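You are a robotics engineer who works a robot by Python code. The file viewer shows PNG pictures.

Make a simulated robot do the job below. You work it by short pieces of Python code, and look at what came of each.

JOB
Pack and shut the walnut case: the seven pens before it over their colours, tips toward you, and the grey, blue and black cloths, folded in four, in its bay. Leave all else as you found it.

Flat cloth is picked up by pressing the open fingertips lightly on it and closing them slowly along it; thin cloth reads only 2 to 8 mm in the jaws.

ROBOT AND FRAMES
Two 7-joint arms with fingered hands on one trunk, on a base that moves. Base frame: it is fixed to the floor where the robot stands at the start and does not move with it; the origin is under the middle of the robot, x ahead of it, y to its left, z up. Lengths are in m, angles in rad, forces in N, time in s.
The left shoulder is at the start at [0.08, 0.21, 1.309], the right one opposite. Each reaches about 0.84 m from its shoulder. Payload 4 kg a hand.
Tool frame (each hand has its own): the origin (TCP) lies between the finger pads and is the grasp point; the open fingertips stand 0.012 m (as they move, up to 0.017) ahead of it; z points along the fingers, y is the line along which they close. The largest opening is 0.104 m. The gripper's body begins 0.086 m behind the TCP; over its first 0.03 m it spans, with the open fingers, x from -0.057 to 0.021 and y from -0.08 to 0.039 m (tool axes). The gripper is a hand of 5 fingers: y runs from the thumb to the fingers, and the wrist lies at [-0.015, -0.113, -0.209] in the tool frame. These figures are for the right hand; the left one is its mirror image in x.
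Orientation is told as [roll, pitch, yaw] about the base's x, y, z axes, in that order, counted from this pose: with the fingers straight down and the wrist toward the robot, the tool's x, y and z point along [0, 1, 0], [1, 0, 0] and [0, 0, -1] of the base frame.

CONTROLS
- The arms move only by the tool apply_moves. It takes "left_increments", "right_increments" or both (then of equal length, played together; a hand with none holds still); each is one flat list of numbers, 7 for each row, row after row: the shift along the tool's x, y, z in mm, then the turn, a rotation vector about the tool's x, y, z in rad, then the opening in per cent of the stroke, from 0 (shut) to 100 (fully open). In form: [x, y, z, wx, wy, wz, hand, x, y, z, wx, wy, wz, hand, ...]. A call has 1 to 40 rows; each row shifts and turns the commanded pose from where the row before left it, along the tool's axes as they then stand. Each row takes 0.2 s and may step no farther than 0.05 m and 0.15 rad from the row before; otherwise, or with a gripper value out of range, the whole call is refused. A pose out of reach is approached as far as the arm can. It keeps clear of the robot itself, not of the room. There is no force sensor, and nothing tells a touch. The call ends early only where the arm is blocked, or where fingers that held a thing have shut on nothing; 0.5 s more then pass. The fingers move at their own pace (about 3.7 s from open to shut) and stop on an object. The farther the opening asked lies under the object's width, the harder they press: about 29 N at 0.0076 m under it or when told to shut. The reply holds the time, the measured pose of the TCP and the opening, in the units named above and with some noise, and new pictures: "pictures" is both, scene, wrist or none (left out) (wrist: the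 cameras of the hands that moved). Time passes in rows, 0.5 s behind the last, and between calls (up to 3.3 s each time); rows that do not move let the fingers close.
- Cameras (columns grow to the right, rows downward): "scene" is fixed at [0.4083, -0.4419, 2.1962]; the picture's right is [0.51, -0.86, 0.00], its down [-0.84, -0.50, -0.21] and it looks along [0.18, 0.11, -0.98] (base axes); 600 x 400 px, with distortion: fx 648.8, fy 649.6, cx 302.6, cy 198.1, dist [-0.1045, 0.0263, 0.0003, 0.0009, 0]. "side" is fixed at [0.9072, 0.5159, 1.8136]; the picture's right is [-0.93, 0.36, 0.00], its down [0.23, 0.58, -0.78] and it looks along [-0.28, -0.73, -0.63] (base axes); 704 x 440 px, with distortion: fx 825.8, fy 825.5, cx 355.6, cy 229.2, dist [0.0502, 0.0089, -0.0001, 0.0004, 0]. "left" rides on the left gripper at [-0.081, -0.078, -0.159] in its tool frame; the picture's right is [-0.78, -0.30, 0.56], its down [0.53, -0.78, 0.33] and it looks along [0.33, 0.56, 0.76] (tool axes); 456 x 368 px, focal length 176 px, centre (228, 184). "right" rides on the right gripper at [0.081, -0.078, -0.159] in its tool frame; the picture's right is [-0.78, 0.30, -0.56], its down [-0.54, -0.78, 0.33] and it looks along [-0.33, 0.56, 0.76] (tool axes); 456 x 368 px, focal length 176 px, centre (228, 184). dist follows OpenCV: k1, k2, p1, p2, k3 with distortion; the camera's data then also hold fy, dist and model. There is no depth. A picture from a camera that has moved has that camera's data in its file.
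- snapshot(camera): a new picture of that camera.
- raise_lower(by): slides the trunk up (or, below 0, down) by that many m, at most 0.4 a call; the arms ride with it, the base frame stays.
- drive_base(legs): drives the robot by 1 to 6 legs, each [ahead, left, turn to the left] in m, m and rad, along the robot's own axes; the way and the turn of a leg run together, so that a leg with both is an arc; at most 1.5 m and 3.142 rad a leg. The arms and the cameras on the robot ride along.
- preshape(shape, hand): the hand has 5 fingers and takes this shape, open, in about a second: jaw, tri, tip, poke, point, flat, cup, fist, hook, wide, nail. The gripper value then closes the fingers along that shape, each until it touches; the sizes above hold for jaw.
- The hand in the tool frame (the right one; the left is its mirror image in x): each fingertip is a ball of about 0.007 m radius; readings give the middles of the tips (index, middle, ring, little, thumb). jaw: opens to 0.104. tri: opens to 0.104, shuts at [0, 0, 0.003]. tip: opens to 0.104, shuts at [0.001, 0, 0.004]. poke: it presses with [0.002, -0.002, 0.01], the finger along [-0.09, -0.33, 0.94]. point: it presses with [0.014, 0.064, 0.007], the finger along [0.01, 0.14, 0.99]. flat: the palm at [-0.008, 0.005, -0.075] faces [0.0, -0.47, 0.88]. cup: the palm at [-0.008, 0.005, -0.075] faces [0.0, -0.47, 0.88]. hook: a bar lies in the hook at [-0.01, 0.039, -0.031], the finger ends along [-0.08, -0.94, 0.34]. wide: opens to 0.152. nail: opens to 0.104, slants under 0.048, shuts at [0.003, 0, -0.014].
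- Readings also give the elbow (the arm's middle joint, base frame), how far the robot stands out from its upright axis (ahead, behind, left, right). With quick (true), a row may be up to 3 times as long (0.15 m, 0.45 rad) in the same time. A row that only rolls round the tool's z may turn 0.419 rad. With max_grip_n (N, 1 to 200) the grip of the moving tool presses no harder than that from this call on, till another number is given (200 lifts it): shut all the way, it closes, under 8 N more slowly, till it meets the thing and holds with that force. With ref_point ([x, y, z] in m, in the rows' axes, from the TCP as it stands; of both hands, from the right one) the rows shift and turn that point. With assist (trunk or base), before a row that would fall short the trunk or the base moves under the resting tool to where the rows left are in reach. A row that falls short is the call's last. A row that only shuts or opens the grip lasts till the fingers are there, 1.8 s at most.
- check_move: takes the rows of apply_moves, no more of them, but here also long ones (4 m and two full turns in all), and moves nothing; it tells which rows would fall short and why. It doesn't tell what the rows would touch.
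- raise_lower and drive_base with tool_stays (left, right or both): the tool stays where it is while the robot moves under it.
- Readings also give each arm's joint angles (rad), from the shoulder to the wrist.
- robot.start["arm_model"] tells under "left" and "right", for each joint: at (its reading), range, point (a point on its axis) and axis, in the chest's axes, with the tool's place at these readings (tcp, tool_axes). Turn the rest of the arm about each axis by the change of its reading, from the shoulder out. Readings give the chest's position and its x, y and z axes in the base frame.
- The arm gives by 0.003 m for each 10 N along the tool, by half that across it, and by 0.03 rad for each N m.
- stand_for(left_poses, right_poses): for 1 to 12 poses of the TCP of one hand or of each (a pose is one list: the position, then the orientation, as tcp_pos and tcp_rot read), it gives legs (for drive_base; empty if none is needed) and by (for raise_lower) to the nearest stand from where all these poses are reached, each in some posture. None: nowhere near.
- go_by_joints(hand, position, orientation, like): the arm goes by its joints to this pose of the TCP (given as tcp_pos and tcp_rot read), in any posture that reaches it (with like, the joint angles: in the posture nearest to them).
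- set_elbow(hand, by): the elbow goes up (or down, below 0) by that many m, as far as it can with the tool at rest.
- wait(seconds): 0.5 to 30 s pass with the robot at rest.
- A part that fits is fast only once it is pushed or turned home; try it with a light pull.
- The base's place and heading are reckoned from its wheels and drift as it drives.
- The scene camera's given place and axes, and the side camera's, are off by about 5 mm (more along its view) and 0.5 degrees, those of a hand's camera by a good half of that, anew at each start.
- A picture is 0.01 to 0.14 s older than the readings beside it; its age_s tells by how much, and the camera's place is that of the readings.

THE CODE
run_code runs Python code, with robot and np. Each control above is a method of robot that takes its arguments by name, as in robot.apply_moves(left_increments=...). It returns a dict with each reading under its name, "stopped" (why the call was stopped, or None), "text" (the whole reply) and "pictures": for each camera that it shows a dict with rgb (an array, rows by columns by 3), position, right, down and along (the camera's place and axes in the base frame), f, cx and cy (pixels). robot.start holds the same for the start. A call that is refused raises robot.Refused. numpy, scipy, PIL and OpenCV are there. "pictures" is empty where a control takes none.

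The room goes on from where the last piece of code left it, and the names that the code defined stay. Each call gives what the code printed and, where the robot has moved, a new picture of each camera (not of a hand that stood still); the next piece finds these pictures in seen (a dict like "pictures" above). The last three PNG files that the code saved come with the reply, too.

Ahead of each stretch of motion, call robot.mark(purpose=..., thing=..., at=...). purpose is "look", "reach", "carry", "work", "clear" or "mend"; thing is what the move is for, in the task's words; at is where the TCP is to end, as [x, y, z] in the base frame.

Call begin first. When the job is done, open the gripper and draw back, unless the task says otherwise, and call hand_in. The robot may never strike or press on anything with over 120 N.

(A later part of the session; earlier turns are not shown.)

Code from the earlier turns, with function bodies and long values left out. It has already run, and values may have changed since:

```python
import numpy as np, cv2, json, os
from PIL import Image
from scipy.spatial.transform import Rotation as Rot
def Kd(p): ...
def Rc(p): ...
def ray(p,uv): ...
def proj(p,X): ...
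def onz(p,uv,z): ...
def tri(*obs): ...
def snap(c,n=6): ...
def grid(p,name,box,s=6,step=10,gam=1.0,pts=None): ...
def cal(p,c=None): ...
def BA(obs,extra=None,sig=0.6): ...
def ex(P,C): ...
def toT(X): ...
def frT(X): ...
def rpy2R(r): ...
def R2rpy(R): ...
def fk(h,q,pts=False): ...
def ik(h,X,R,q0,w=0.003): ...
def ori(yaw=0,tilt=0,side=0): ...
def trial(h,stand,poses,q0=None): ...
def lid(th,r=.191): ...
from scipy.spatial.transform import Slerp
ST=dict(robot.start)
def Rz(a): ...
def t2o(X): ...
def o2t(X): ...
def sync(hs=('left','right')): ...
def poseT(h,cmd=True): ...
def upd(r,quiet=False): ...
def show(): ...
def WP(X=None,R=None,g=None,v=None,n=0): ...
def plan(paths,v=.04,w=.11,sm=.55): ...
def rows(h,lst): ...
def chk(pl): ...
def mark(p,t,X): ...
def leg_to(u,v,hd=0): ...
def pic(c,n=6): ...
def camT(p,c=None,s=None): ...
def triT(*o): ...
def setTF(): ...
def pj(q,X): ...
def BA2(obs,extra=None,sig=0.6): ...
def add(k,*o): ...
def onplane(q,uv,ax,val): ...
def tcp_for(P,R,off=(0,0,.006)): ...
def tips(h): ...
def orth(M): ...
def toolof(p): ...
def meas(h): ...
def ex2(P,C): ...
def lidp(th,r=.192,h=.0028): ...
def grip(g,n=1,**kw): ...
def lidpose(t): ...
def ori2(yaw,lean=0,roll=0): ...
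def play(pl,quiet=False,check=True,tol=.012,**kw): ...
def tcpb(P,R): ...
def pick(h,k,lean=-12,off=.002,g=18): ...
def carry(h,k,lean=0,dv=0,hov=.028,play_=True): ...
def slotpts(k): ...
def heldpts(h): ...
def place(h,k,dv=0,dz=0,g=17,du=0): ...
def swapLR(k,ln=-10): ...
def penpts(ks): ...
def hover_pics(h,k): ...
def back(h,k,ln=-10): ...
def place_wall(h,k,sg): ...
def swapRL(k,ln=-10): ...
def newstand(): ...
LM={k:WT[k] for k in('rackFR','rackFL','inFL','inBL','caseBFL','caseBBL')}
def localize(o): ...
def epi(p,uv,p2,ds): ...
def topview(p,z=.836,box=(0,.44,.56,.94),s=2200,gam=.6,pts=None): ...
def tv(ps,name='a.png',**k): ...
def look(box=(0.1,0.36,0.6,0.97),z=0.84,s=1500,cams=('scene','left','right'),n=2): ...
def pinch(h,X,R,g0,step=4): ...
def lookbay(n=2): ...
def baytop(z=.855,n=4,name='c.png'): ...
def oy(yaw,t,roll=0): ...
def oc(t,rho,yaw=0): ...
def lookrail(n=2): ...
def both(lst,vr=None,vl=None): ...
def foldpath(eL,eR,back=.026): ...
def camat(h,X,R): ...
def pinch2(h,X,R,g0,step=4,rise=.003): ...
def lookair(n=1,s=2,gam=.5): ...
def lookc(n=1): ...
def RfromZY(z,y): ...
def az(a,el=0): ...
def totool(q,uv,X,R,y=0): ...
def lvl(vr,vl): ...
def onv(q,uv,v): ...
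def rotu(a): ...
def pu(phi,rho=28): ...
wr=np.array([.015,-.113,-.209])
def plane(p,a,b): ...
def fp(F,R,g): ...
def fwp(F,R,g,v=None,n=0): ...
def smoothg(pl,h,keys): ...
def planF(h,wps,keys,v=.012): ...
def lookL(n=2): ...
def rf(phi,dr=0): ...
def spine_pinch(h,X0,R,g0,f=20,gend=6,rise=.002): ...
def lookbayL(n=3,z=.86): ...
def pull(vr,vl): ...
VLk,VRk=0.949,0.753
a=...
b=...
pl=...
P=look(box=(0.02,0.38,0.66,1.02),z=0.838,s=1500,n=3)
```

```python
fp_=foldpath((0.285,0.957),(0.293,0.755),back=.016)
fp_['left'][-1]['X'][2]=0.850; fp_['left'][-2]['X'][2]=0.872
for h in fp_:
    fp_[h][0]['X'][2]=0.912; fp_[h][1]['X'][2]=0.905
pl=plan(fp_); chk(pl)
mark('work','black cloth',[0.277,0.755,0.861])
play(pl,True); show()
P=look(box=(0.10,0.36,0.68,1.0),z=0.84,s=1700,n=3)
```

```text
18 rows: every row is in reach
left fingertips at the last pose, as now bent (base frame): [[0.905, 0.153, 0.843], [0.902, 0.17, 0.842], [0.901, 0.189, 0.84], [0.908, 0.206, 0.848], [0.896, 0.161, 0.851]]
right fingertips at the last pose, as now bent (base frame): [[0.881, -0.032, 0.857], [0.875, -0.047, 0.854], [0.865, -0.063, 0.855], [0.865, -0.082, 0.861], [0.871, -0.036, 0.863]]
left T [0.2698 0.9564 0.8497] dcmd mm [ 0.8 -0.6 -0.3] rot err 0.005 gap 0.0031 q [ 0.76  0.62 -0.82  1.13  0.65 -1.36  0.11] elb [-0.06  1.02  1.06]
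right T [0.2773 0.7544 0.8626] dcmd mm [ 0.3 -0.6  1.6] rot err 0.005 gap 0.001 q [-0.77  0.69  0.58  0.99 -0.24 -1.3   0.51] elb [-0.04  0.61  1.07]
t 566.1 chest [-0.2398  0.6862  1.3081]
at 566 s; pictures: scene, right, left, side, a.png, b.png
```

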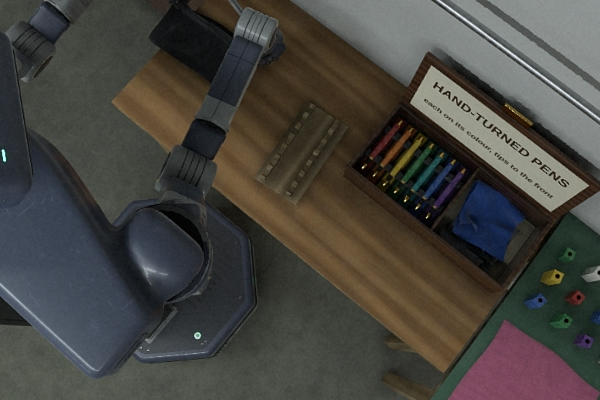

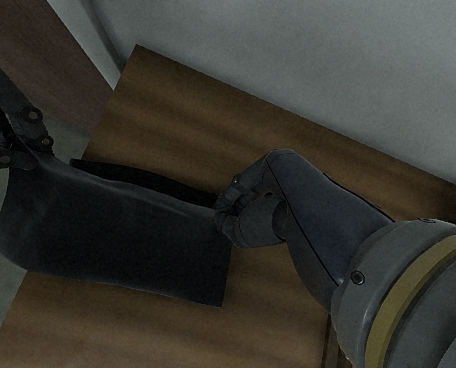

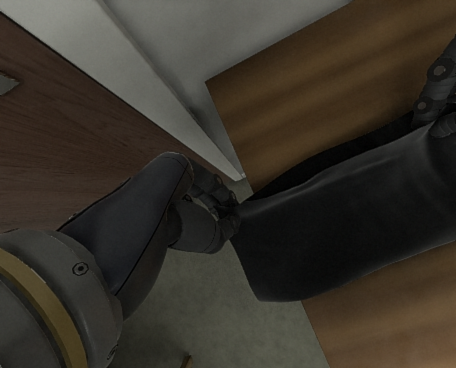

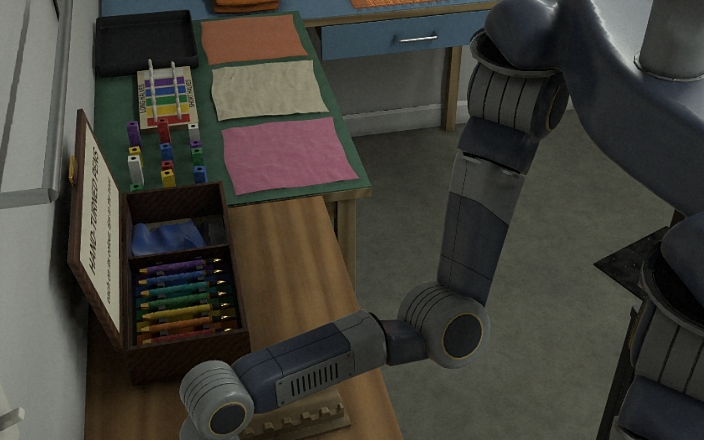

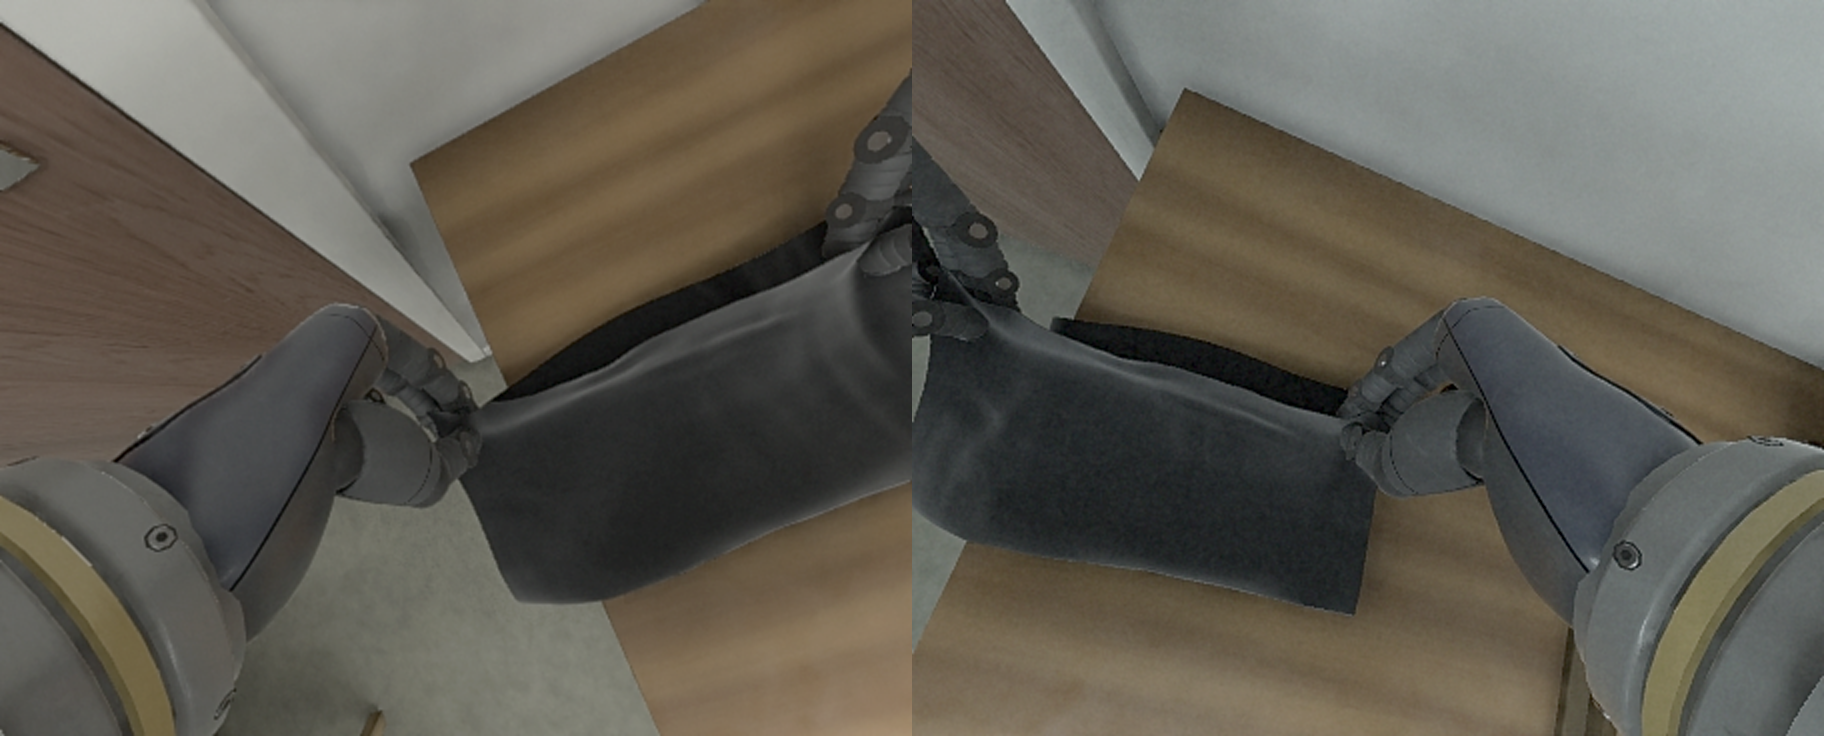

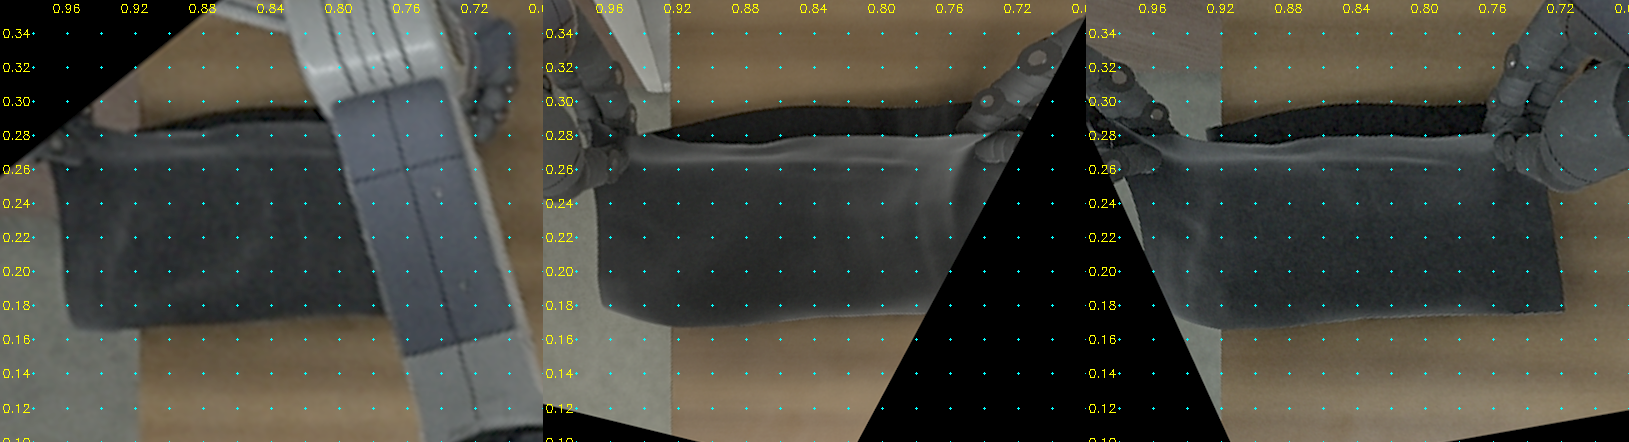

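```python
XL,RL=poseT('left')
Rs=pu(-15,30)
sl=Slerp([0,1],Rot.from_matrix([RL,Rs]))
wps=[WP(XL+[.007,-.002,-.014],RL,g=0,v=.006),WP(XL+[.009,-.001,-.014],RL,g=22,n=4),WP(XL+[.022,.004,-.008],RL,g=22,v=.008),WP(XL+[.022,.012,.03],RL,g=40,v=.02),
     WP([0.25,0.995,0.895],sl(.4).as_matrix(),g=80),WP([0.215,1.0,0.875],sl(.8).as_matrix(),g=100),WP([0.20,0.995,0.815],Rs,g=100,v=.02)]
pl=plan({'left':wps},w=.13); chk(pl)
for X,R,g in pl['left'][10::2]:
    pts=X+np.array([[0,.066,0],[.05,.066,-.02],[0,-.066,0],[-.081,-.078,-.159],wr])@R.T; print(round(g),pts.round(2).tolist())
```

```text
29 rows: every row is in reach
left fingertips at the last pose, as now bent (base frame): [[0.844, 0.207, 0.805], [0.828, 0.203, 0.81], [0.811, 0.2, 0.815], [0.792, 0.206, 0.813], [0.838, 0.212, 0.817]]
40 [[0.35, 0.97, 0.84], [0.35, 1.02, 0.85], [0.23, 0.97, 0.9], [0.3, 0.93, 1.06], [0.27, 1.04, 1.1]]
80 [[0.34, 0.98, 0.85], [0.33, 1.04, 0.85], [0.22, 0.97, 0.92], [0.31, 0.96, 1.08], [0.27, 1.07, 1.1]]
80 [[0.32, 0.99, 0.85], [0.3, 1.04, 0.84], [0.22, 0.97, 0.93], [0.32, 1.01, 1.08], [0.26, 1.1, 1.09]]
80 [[0.3, 1.0, 0.84], [0.27, 1.05, 0.83], [0.21, 0.98, 0.94], [0.32, 1.05, 1.07], [0.25, 1.14, 1.08]]
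100 [[0.28, 1.01, 0.84], [0.24, 1.05, 0.82], [0.21, 0.98, 0.95], [0.31, 1.09, 1.05], [0.23, 1.17, 1.06]]
100 [[0.26, 1.01, 0.83], [0.22, 1.04, 0.81], [0.21, 0.99, 0.95], [0.3, 1.13, 1.02], [0.2, 1.19, 1.03]]
100 [[0.24, 1.0, 0.82], [0.19, 1.02, 0.8], [0.21, 1.0, 0.94], [0.28, 1.15, 0.98], [0.17, 1.2, 1.0]]
100 [[0.22, 1.0, 0.8], [0.17, 1.0, 0.8], [0.2, 1.0, 0.93], [0.25, 1.18, 0.94], [0.14, 1.21, 0.96]]
100 [[0.21, 0.98, 0.77], [0.15, 0.98, 0.77], [0.2, 1.01, 0.9], [0.21, 1.19, 0.88], [0.1, 1.2, 0.91]]
100 [[0.2, 0.98, 0.75], [0.15, 0.97, 0.75], [0.2, 1.01, 0.88], [0.19, 1.19, 0.84], [0.08, 1.19, 0.88]]
at 566 s; pictures: scene, side
```

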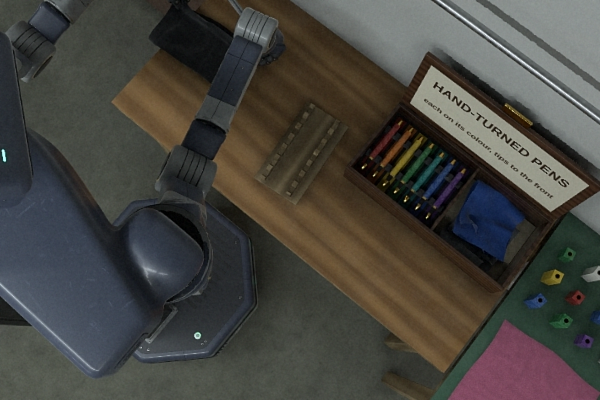

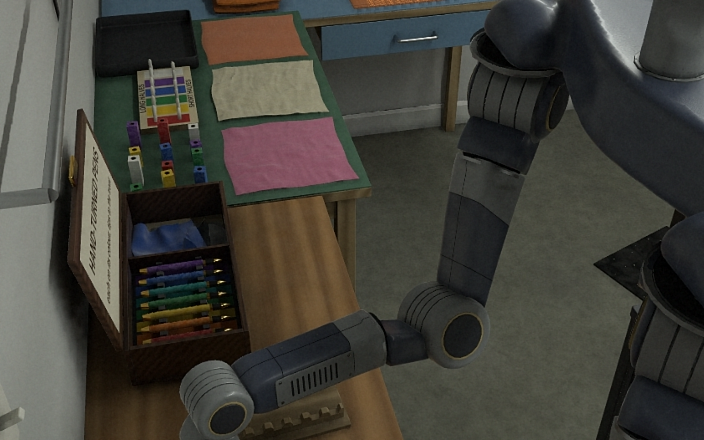

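```python
wps[3]=WP(XL+[.016,.012,.03],RL,g=40,v=.02)
wps[4]=WP([0.243,0.995,0.895],sl(.4).as_matrix(),g=80)
wps[5]=WP([0.215,1.0,0.878],sl(.75).as_matrix(),g=100)
mark('reach','black cloth',[0.20,0.995,0.815])
try: play(plan({'left':wps[:-1]},w=.13),True)
except Exception as e: print('EXC',e)
show()
PL0=pic('left',4); P={c:pic(c,3) for c in ('right','scene')}
Image.fromarray(cv2.resize((255*(PL0['rgb']/255.)**.4).astype(np.uint8),None,fx=3,fy=3,interpolation=cv2.INTER_CUBIC)).save('a.png')
tv([P['scene'],P['right'],PL0],'b.png',box=(0.10,0.36,0.68,1.0),z=0.84,s=1700,gam=.45)
```

```text
left T [0.2155 0.9998 0.8786] dcmd mm [ 0.5 -0.2  0.6] rot err 0.003 gap 0.0985 q [ 0.96  0.59 -0.42  0.73  1.1  -1.72  0.85] elb [-0.08  1.02  1.05]
right T [0.2773 0.7541 0.8626] dcmd mm [ 0.3 -0.9  1.6] rot err 0.005 gap 0.001 q [-0.76  0.69  0.58  0.99 -0.24 -1.3   0.51] elb [-0.04  0.61  1.07]
t 572.1 chest [-0.2401  0.6864  1.3074]
at 572 s; pictures: scene, left, side, a.png, b.png
```

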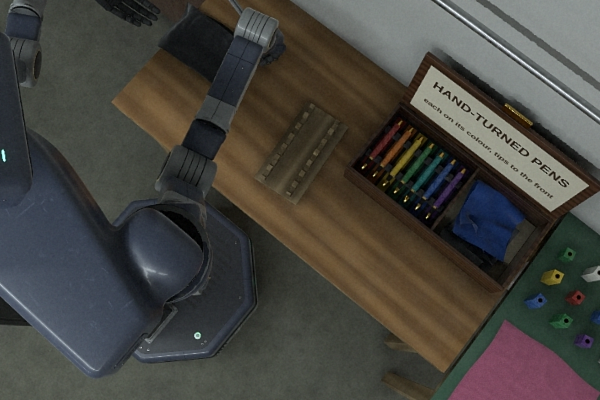

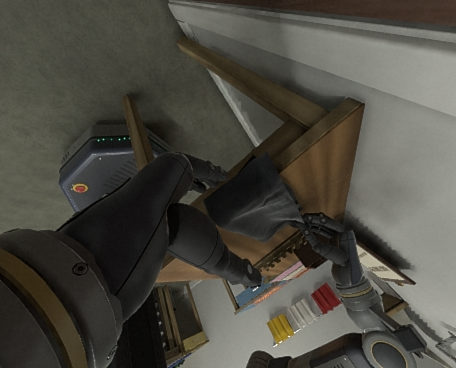

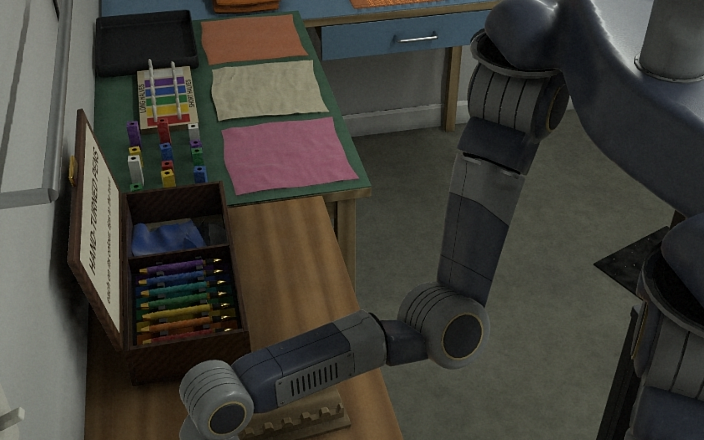

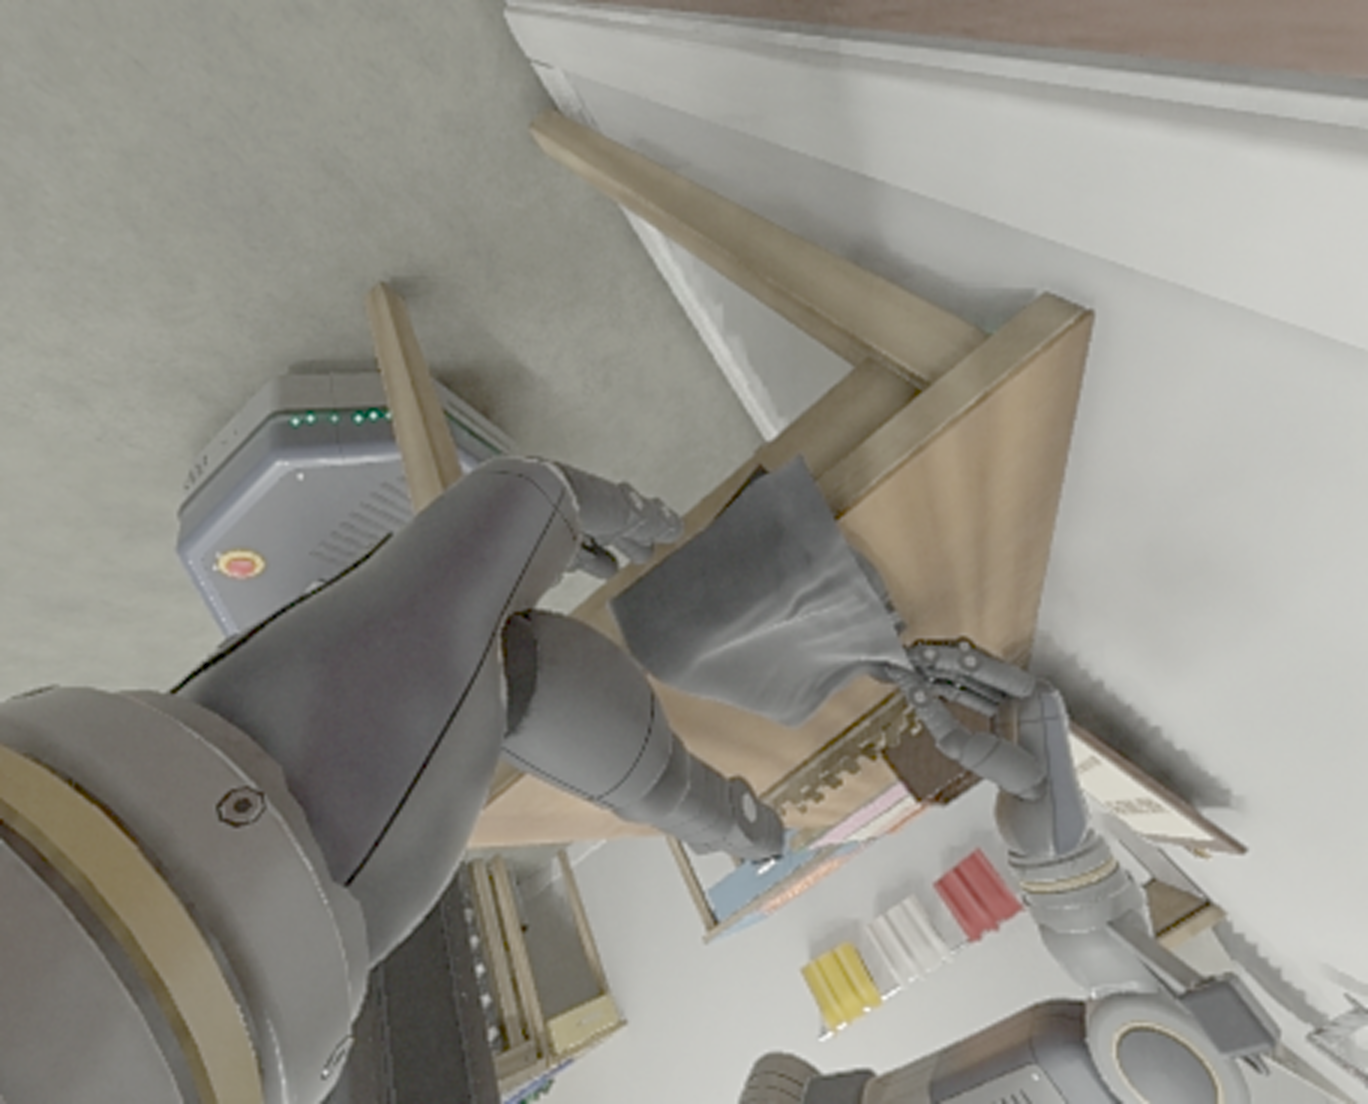

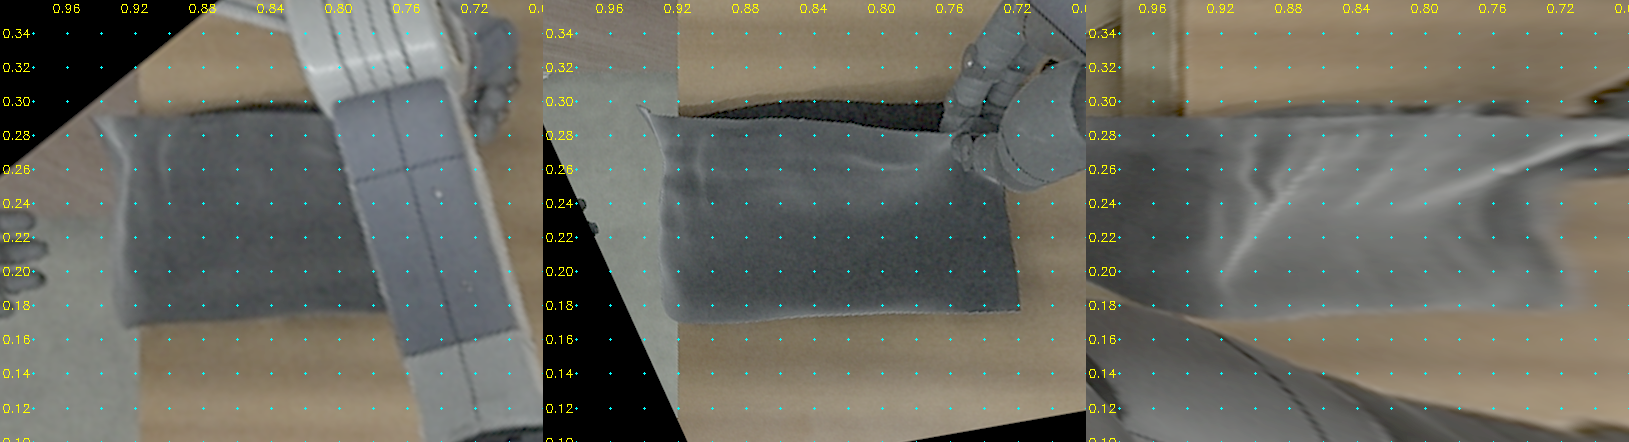

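```python
play(plan({'left':[WP([0.205,0.995,0.815],Rs,g=100,v=.02)]},w=.12),True); show()
PL1=pic('left',4)
grid(camT(PL0),'a.png',(190,130,310,250),s=9,gam=.35)
grid(camT(PL1),'b.png',(195,150,345,270),s=8,gam=.35)
```

```text
left T [0.2052 0.9949 0.8151] dcmd mm [ 0.2 -0.1  0.1] rot err 0.006 gap 0.0985 q [ 0.96  0.52 -0.29  0.45  1.2  -1.61  1.01] elb [-0.09  1.01  1.04]
right T [0.2773 0.7542 0.8625] dcmd mm [ 0.3 -0.8  1.5] rot err 0.005 gap 0.001 q [-0.76  0.69  0.58  0.99 -0.24 -1.3   0.51] elb [-0.04  0.61  1.07]
t 573.9 chest [-0.2403  0.6865  1.3074]
at 574 s; pictures: scene, left, side, a.png, b.png
```

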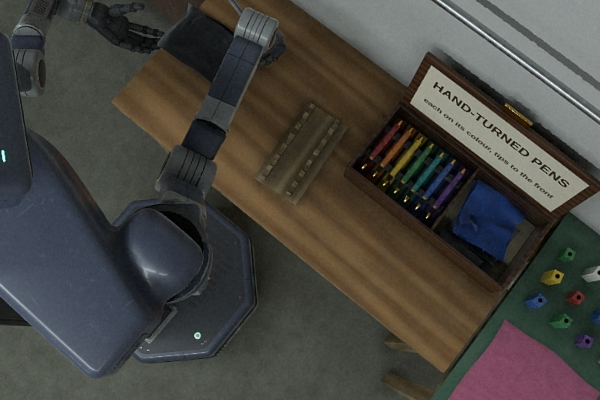

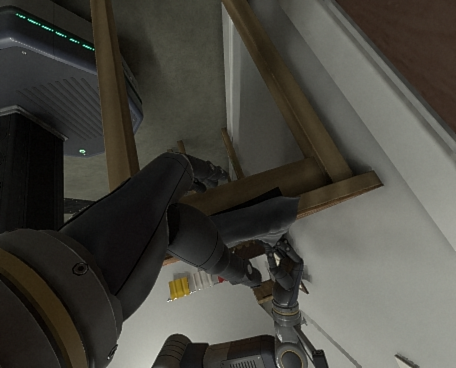

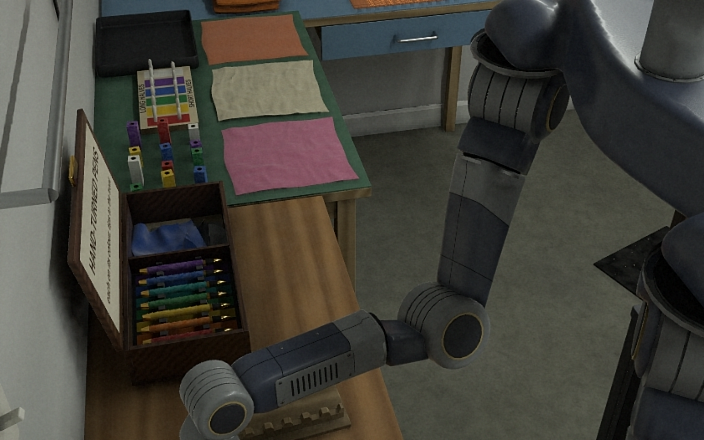

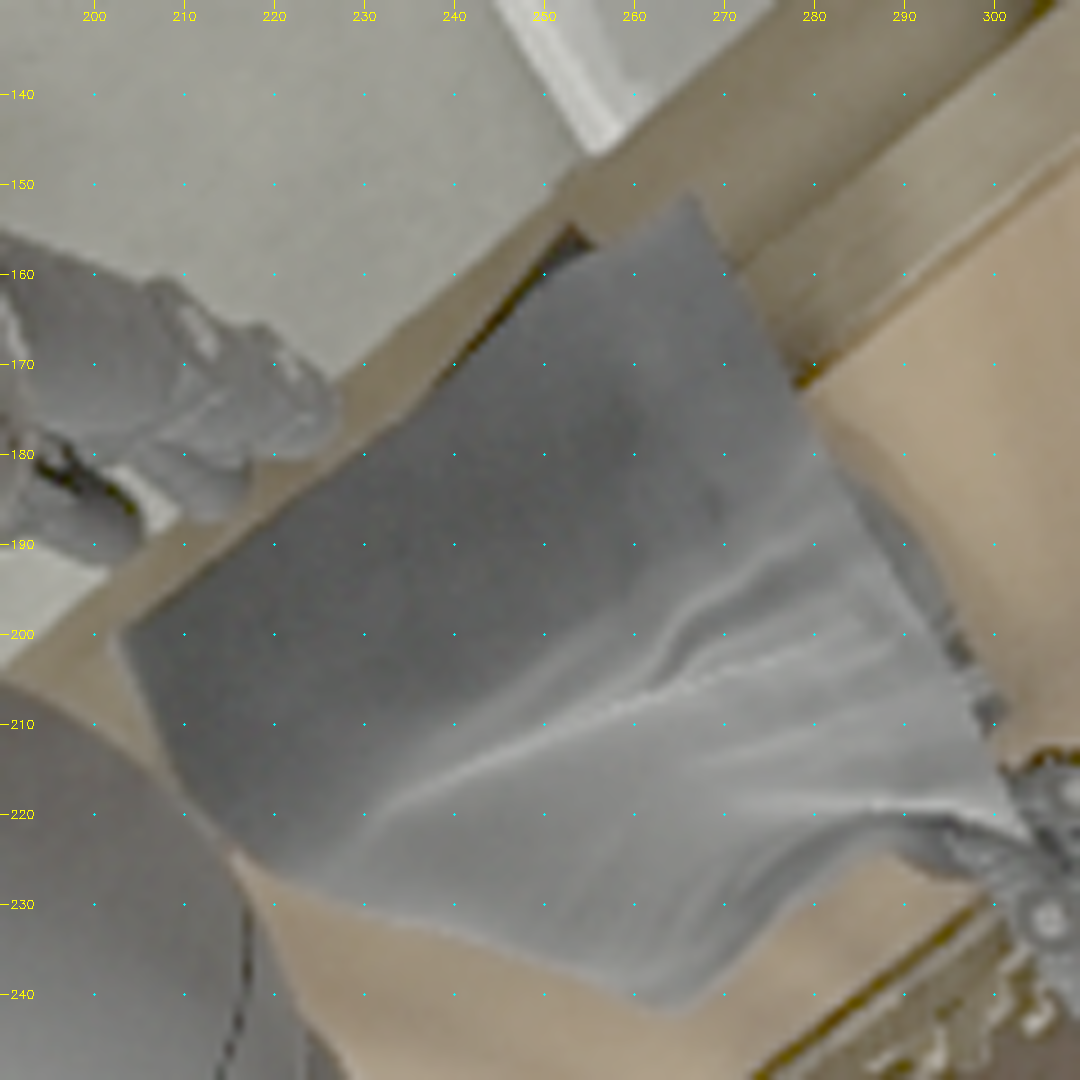

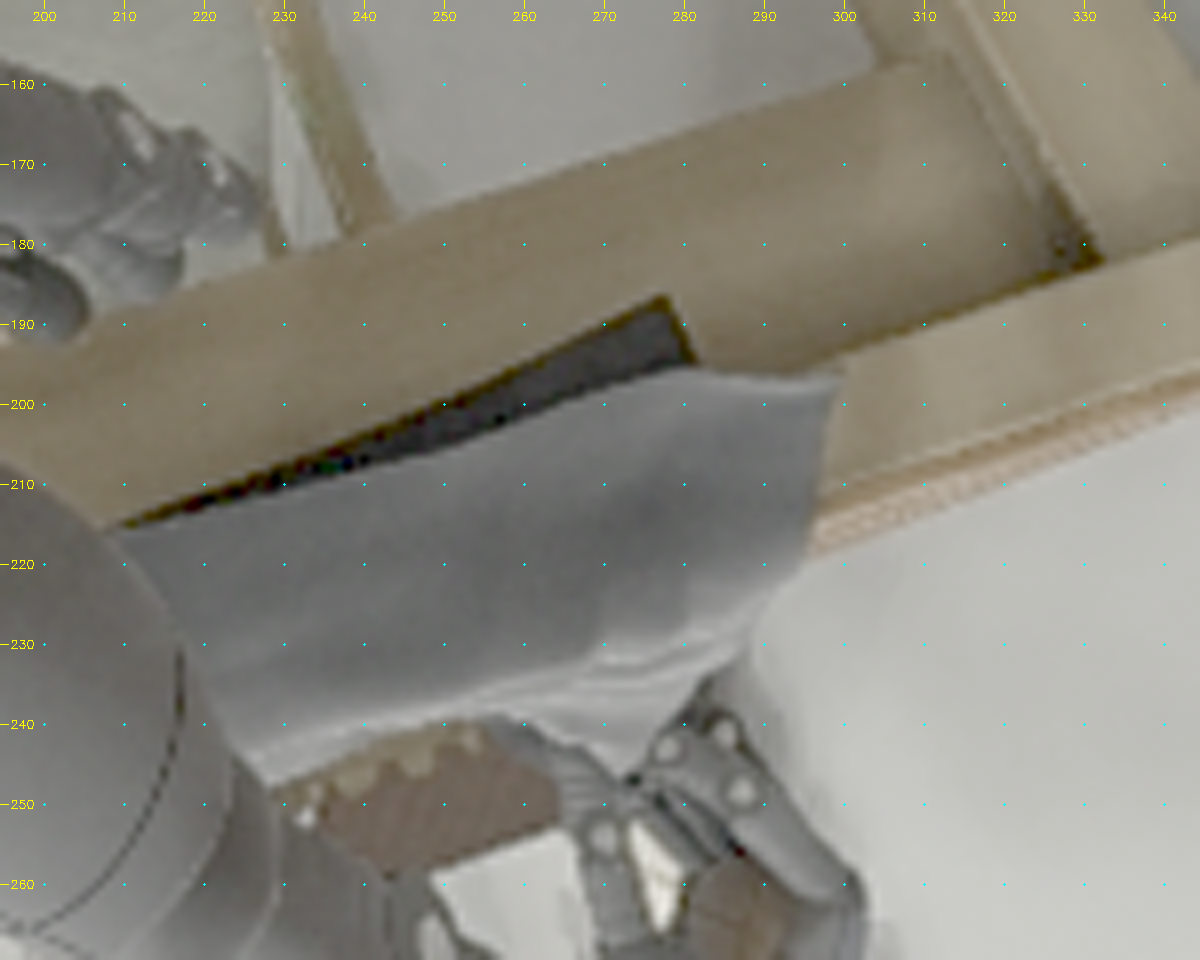

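```python
print('table corner top',triT((PL0,(364.3,104.5)),(PL1,(383,184.5))))
print('table corner under',triT((PL0,(349,97.5)),(PL1,(373,170))))
print('top far corner',triT((PL0,(266.3,151)),(PL1,(299.5,196.3))))
print('bottom far corner',triT((PL0,(253,154.7)),(PL1,(277.7,186.3))))
for uv in [(212,215.5),(230,211),(250,205.5),(270,198)]:
    print('top',uv); epi(PL1,uv,[PL0],[.23,.24,.25,.26,.27])
for uv in [(230,207.5),(250,199.5),(265,192.5)]:
    print('bot',uv); epi(PL1,uv,[PL0],[.24,.25,.26,.27,.28])
n1,d1=plane(PL0,(200,195),(254,147)); n2,d2=plane(PL1,(243,177),(302,159))
print('apron lower edge',np.linalg.solve(np.array([n1,n2,[1,0,0]]),[d1,d2,.25]))
n1,d1=plane(PL0,(272,158.5),(303,132)); n2,d2=plane(PL1,(297,194.5),(332,182.5))
print('top underside edge',np.linalg.solve(np.array([n1,n2,[1,0,0]]),[d1,d2,.25]))
```

```text
table corner top (array([0.4466, 0.9229, 0.8302]), [array([ 0.3, -0.7]), array([-0.6,  0.4])])
table corner under (array([0.448 , 0.9214, 0.8038]), [array([ 0.1, -0.4]), array([-0.3,  0.2])])
top far corner (array([0.2986, 0.9631, 0.8122]), [array([ 0.1, -0.2]), array([-0.1,  0.1])])
bottom far corner (array([0.2841, 0.9447, 0.7866]), [array([ 0.1, -0.3]), array([-0.2,  0.2])])
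top (212, 215.5)
[0.184 0.959 0.8  ] [[204.2, 197.1]]
[0.183 0.949 0.798] [[207.1, 198.5]]
[0.183 0.939 0.796] [[209.7, 199.9]]
[0.182 0.929 0.794] [[212.3, 201.2]]
[0.182 0.919 0.792] [[214.6, 202.4]]
top (230, 211)
[0.208 0.958 0.801] [[216.3, 188.1]]
[0.208 0.948 0.8  ] [[219.3, 189.5]]
[0.209 0.939 0.798] [[222.1, 190.8]]
[0.209 0.929 0.796] [[224.8, 192.0]]
[0.21  0.919 0.794] [[227.3, 193.2]]
top (250, 205.5)
[0.234 0.961 0.803] [[229.3, 176.9]]
[0.236 0.951 0.801] [[232.5, 178.2]]
[0.238 0.941 0.8  ] [[235.5, 179.4]]
[0.239 0.932 0.798] [[238.4, 180.5]]
[0.241 0.922 0.796] [[241.1, 181.6]]
top (270, 198)
[0.261 0.967 0.803] [[241.1, 163.2]]
[0.264 0.958 0.801] [[244.6, 164.4]]
[0.266 0.948 0.8  ] [[247.9, 165.6]]
[0.269 0.939 0.798] [[251.0, 166.6]]
[0.272 0.929 0.796] [[253.9, 167.6]]
bot (230, 207.5)
[0.21  0.949 0.795] [[218.5, 186.8]]
[0.21  0.94  0.793] [[221.3, 188.1]]
[0.211 0.93  0.791] [[224.0, 189.3]]
[0.211 0.92  0.789] [[226.5, 190.4]]
[0.212 0.91  0.787] [[228.8, 191.5]]
bot (250, 199.5)
[0.239 0.953 0.794] [[231.0, 173.6]]
[0.24  0.943 0.792] [[234.0, 174.7]]
[0.242 0.934 0.79 ] [[236.8, 175.8]]
[0.244 0.924 0.788] [[239.4, 176.9]]
[0.246 0.915 0.786] [[241.9, 177.8]]
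bot (265, 192.5)
[0.26  0.958 0.792] [[239.6, 162.2]]
[0.263 0.949 0.79 ] [[242.7, 163.3]]
[0.265 0.94  0.788] [[245.7, 164.3]]
[0.268 0.93  0.786] [[248.5, 165.3]]
[0.271 0.921 0.784] [[251.1, 166.2]]
apron lower edge [0.25   0.9052 0.7433]
top underside edge [0.25   0.9262 0.8041]
at 574 s; pictures: none, as the robot has not moved
```

```python
pl=planF('left',[WP([0.226,0.960,0.761],pu(-15,30)),WP([0.236,0.926,0.764],pu(-15,29)),WP([0.236,0.928,0.784],pu(-15,28),v=.006),WP([0.236,0.945,0.797],pu(-12,27),v=.006),WP([0.236,0.948,0.821],pu(-5,27),v=.006)],[(0,100),(.38,100),(1,45)])
chk(pl)
for X,R,g in pl['left'][5::2]:
    y=.007+.051*g/100
    print(round(g),(X+np.array([[-.006,y,.003],[.028,y,0],[.043,y,-.017],[0,-y,.002]])@R.T).round(3).tolist())
mark('reach','black cloth',pl['left'][-1][0])
play(pl,True); show()
def lookL(n=3):
    P={c:pic(c,n) for c in ('left','right','scene')}
    grid(camT(P['left']),'a.png',(165,150,345,290),s=7,gam=.35)
    grid(camT(P['right']),'b.png',(0,110,240,320),s=5,gam=.4)
    grid(camT(P['scene']),'c.png',(120,0,240,80),s=9,gam=.4); return P
P=lookL()
```

```text
18 rows: every row is in reach
left fingertips at the last pose, as now bent (base frame): [[0.873, 0.159, 0.792], [0.857, 0.152, 0.792], [0.84, 0.151, 0.792], [0.82, 0.165, 0.793], [0.869, 0.168, 0.909]]
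100 [[0.243, 0.934, 0.764], [0.212, 0.92, 0.767], [0.19, 0.928, 0.765], [0.237, 0.962, 0.876]]
94 [[0.244, 0.931, 0.774], [0.213, 0.918, 0.777], [0.191, 0.926, 0.775], [0.238, 0.958, 0.881]]
84 [[0.244, 0.935, 0.785], [0.212, 0.922, 0.788], [0.191, 0.93, 0.786], [0.238, 0.958, 0.882]]
75 [[0.244, 0.944, 0.792], [0.212, 0.931, 0.795], [0.191, 0.939, 0.793], [0.238, 0.962, 0.88]]
65 [[0.244, 0.95, 0.802], [0.212, 0.937, 0.804], [0.191, 0.945, 0.803], [0.238, 0.962, 0.881]]
55 [[0.244, 0.951, 0.814], [0.212, 0.939, 0.815], [0.191, 0.947, 0.814], [0.238, 0.958, 0.883]]
45 [[0.244, 0.952, 0.821], [0.212, 0.939, 0.822], [0.191, 0.948, 0.821], [0.238, 0.955, 0.88]]
left T [0.2381 0.9552 0.8508] dcmd mm [0.8 0.6 0.3] rot err 0.002 gap 0.0681 q [ 0.89  0.38 -0.31  0.9   1.09 -1.56  1.25] elb [-0.11  0.97  1.02]
right T [0.2773 0.7542 0.8626] dcmd mm [ 0.3 -0.8  1.6] rot err 0.005 gap 0.001 q [-0.76  0.69  0.58  0.99 -0.24 -1.3   0.51] elb [-0.04  0.61  1.07]
t 577.9 chest [-0.2402  0.6863  1.3074]
at 579 s; pictures: scene, left, side, a.png, b.png, c.png
```

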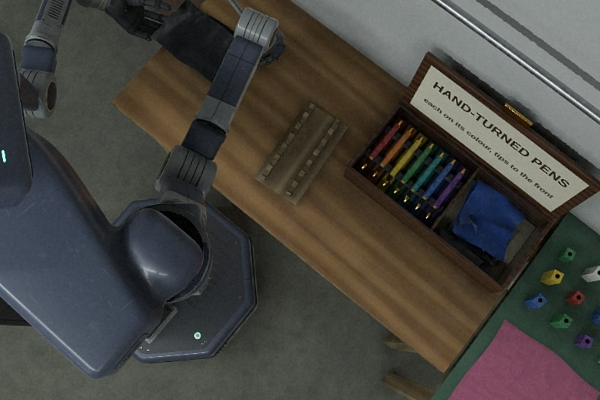

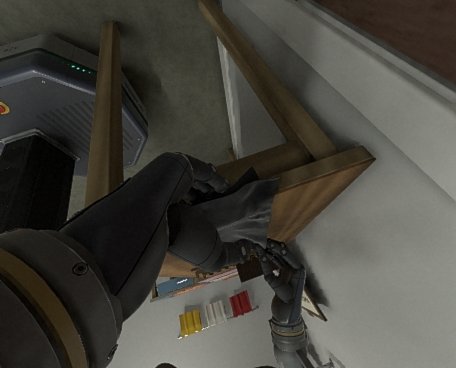

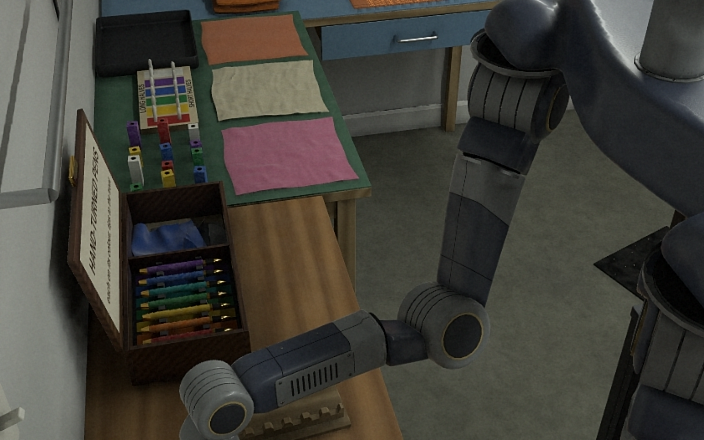

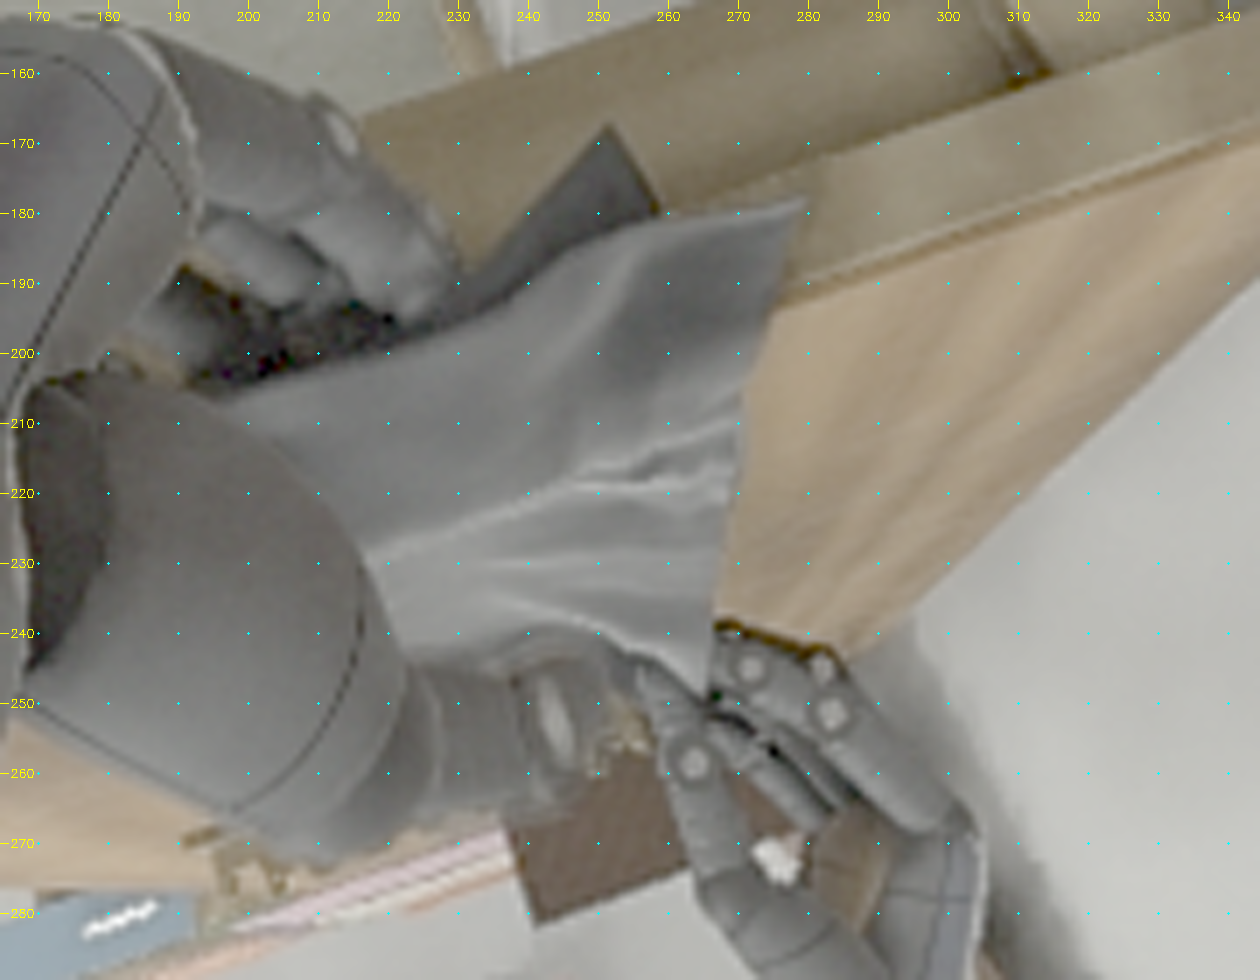

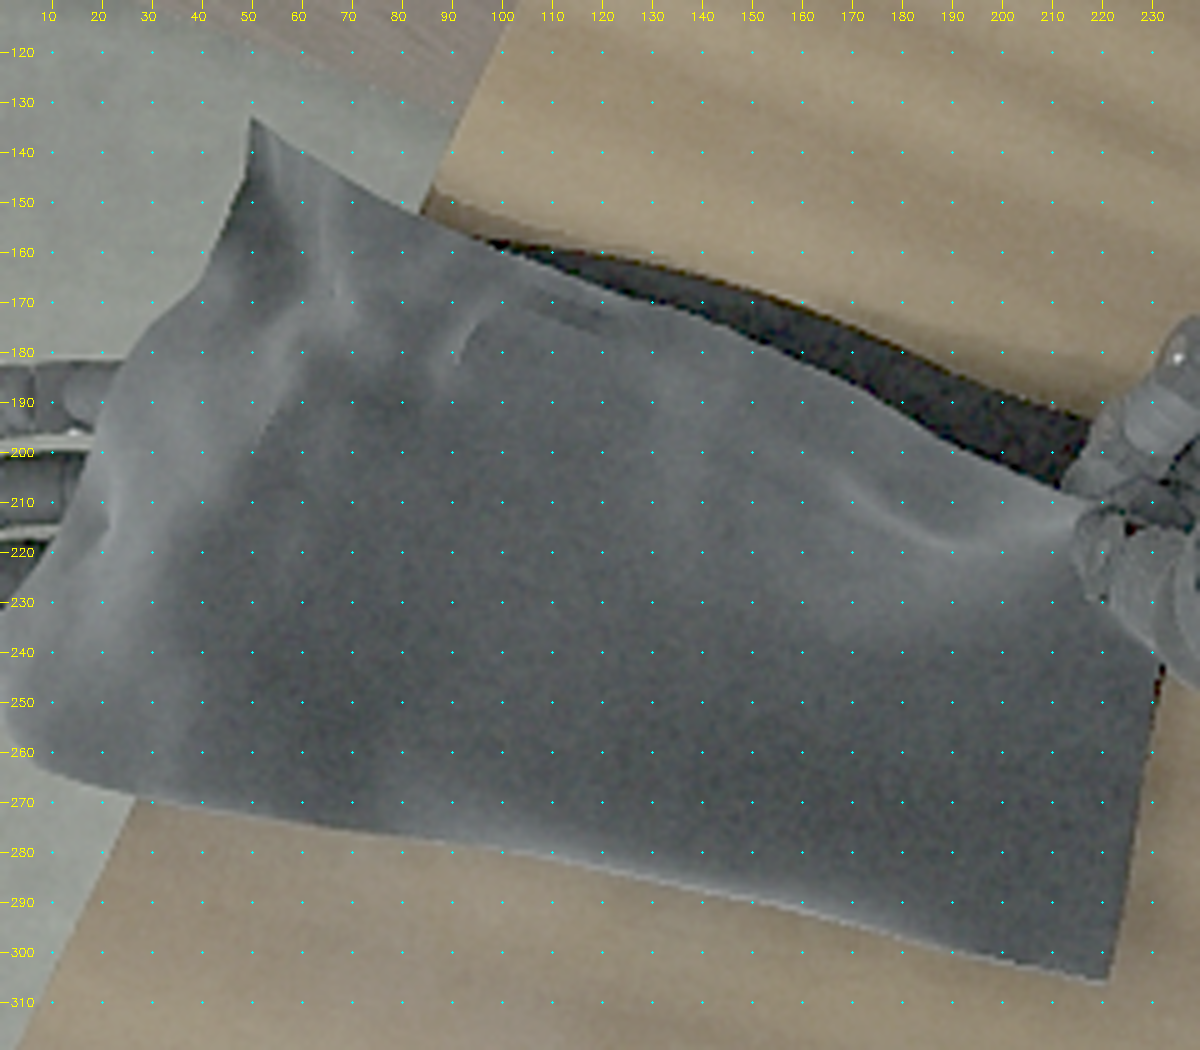

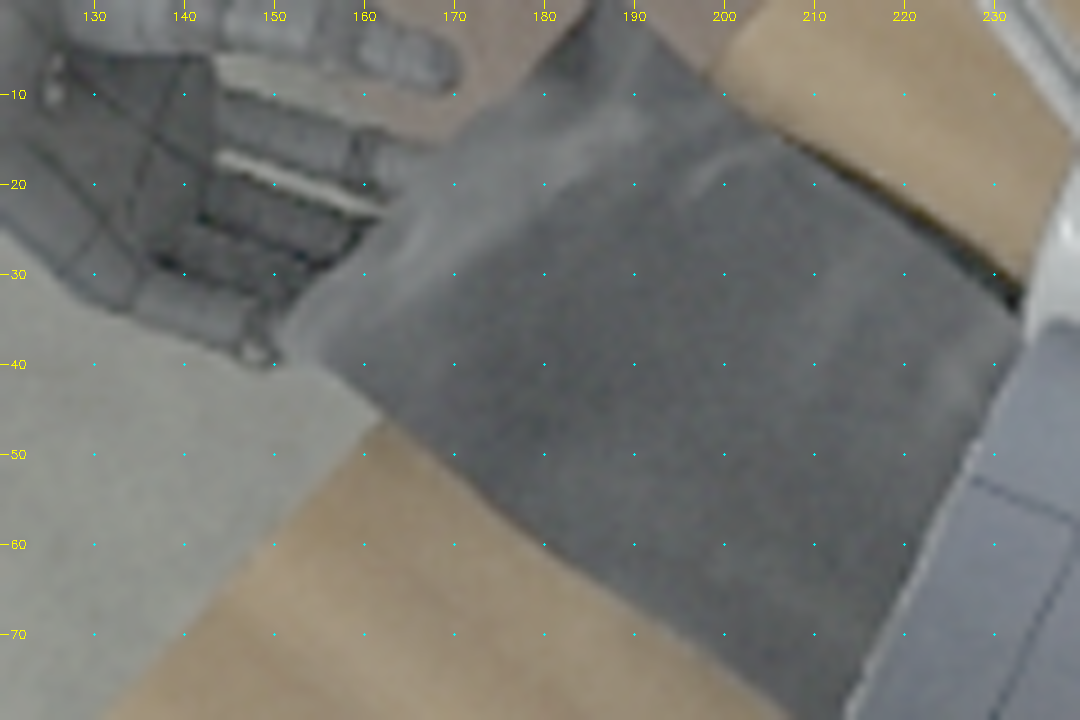

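```python
print(np.round(ST['left_fingertips'],4)); print(tips('left').round(3))
Q=pic('left',8)
im=Q['rgb'][160:225,185:270].astype(float)/255
im=np.clip((im**.5-.08)/.5,0,1); im=cv2.resize((im*255).astype(np.uint8),None,fx=15,fy=15,interpolation=cv2.INTER_CUBIC)
for t in tips('left'):
    u,v=pj(camT(Q),t); cv2.drawMarker(im,(int((u-185+.5)*15),int((v-160+.5)*15)),(255,0,0),0,14,1)
Image.fromarray(im).save('a.png')
for uv in [(205,205),(218,200),(230,195.5),(242,187)]:
    print(uv); epi(Q,uv,[P['right'],P['scene']],[.16,.17,.18,.19,.20])
print(triT((PL1,(277.7,186.3)),(Q,(251.5,167))))
```

```text
[[-0.006   0.0319  0.0035]
 [ 0.0107  0.0306  0.0043]
 [ 0.0281  0.0304  0.0011]
 [ 0.0417  0.032  -0.0124]
 [ 0.     -0.0502  0.0032]]
[[0.245 0.952 0.819]
 [0.231 0.944 0.821]
 [0.214 0.939 0.822]
 [0.195 0.944 0.82 ]
 [0.24  0.957 0.901]]
(205, 205)
[0.219 0.993 0.844] [[-32.4, 195.3], [151.4, 11.7]]
[0.218 0.984 0.84 ] [[-17.3, 199.5], [154.3, 15.1]]
[0.217 0.975 0.836] [[-3.0, 203.4], [157.2, 18.5]]
[0.216 0.966 0.831] [[10.4, 207.2], [160.1, 22.0]]
[0.215 0.957 0.827] [[23.1, 210.7], [163.1, 25.4]]
(218, 200)
[0.232 0.992 0.843] [[-23.9, 183.5], [155.3, 8.2]]
[0.231 0.983 0.839] [[-8.8, 187.3], [158.4, 11.4]]
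[0.231 0.974 0.835] [[5.5, 190.8], [161.6, 14.6]]
[0.231 0.965 0.831] [[18.9, 194.1], [164.8, 17.8]]
[0.23  0.956 0.826] [[31.6, 197.3], [167.9, 21.0]]
(230, 195.5)
[0.243 0.992 0.843] [[-17.6, 172.5], [158.6, 4.6]]
[0.244 0.983 0.839] [[-2.4, 175.8], [162.0, 7.6]]
[0.244 0.974 0.834] [[11.8, 179.0], [165.4, 10.6]]
[0.245 0.965 0.83 ] [[25.3, 182.0], [168.7, 13.5]]
[0.245 0.956 0.826] [[38.0, 184.8], [172.1, 16.5]]
(242, 187)
[0.256 0.995 0.84 ] [[-10.4, 160.3], [161.8, 0.7]]
[0.257 0.986 0.836] [[4.6, 163.2], [165.4, 3.4]]
[0.259 0.977 0.831] [[18.7, 166.0], [168.9, 6.2]]
[0.26  0.968 0.827] [[31.9, 168.6], [172.4, 8.9]]
[0.261 0.959 0.822] [[44.5, 171.0], [176.0, 11.6]]
(array([0.2885, 0.931 , 0.7836]), [array([-0.5,  0.4]), array([ 0.5, -0.5])])
at 579 s; pictures: a.png
```

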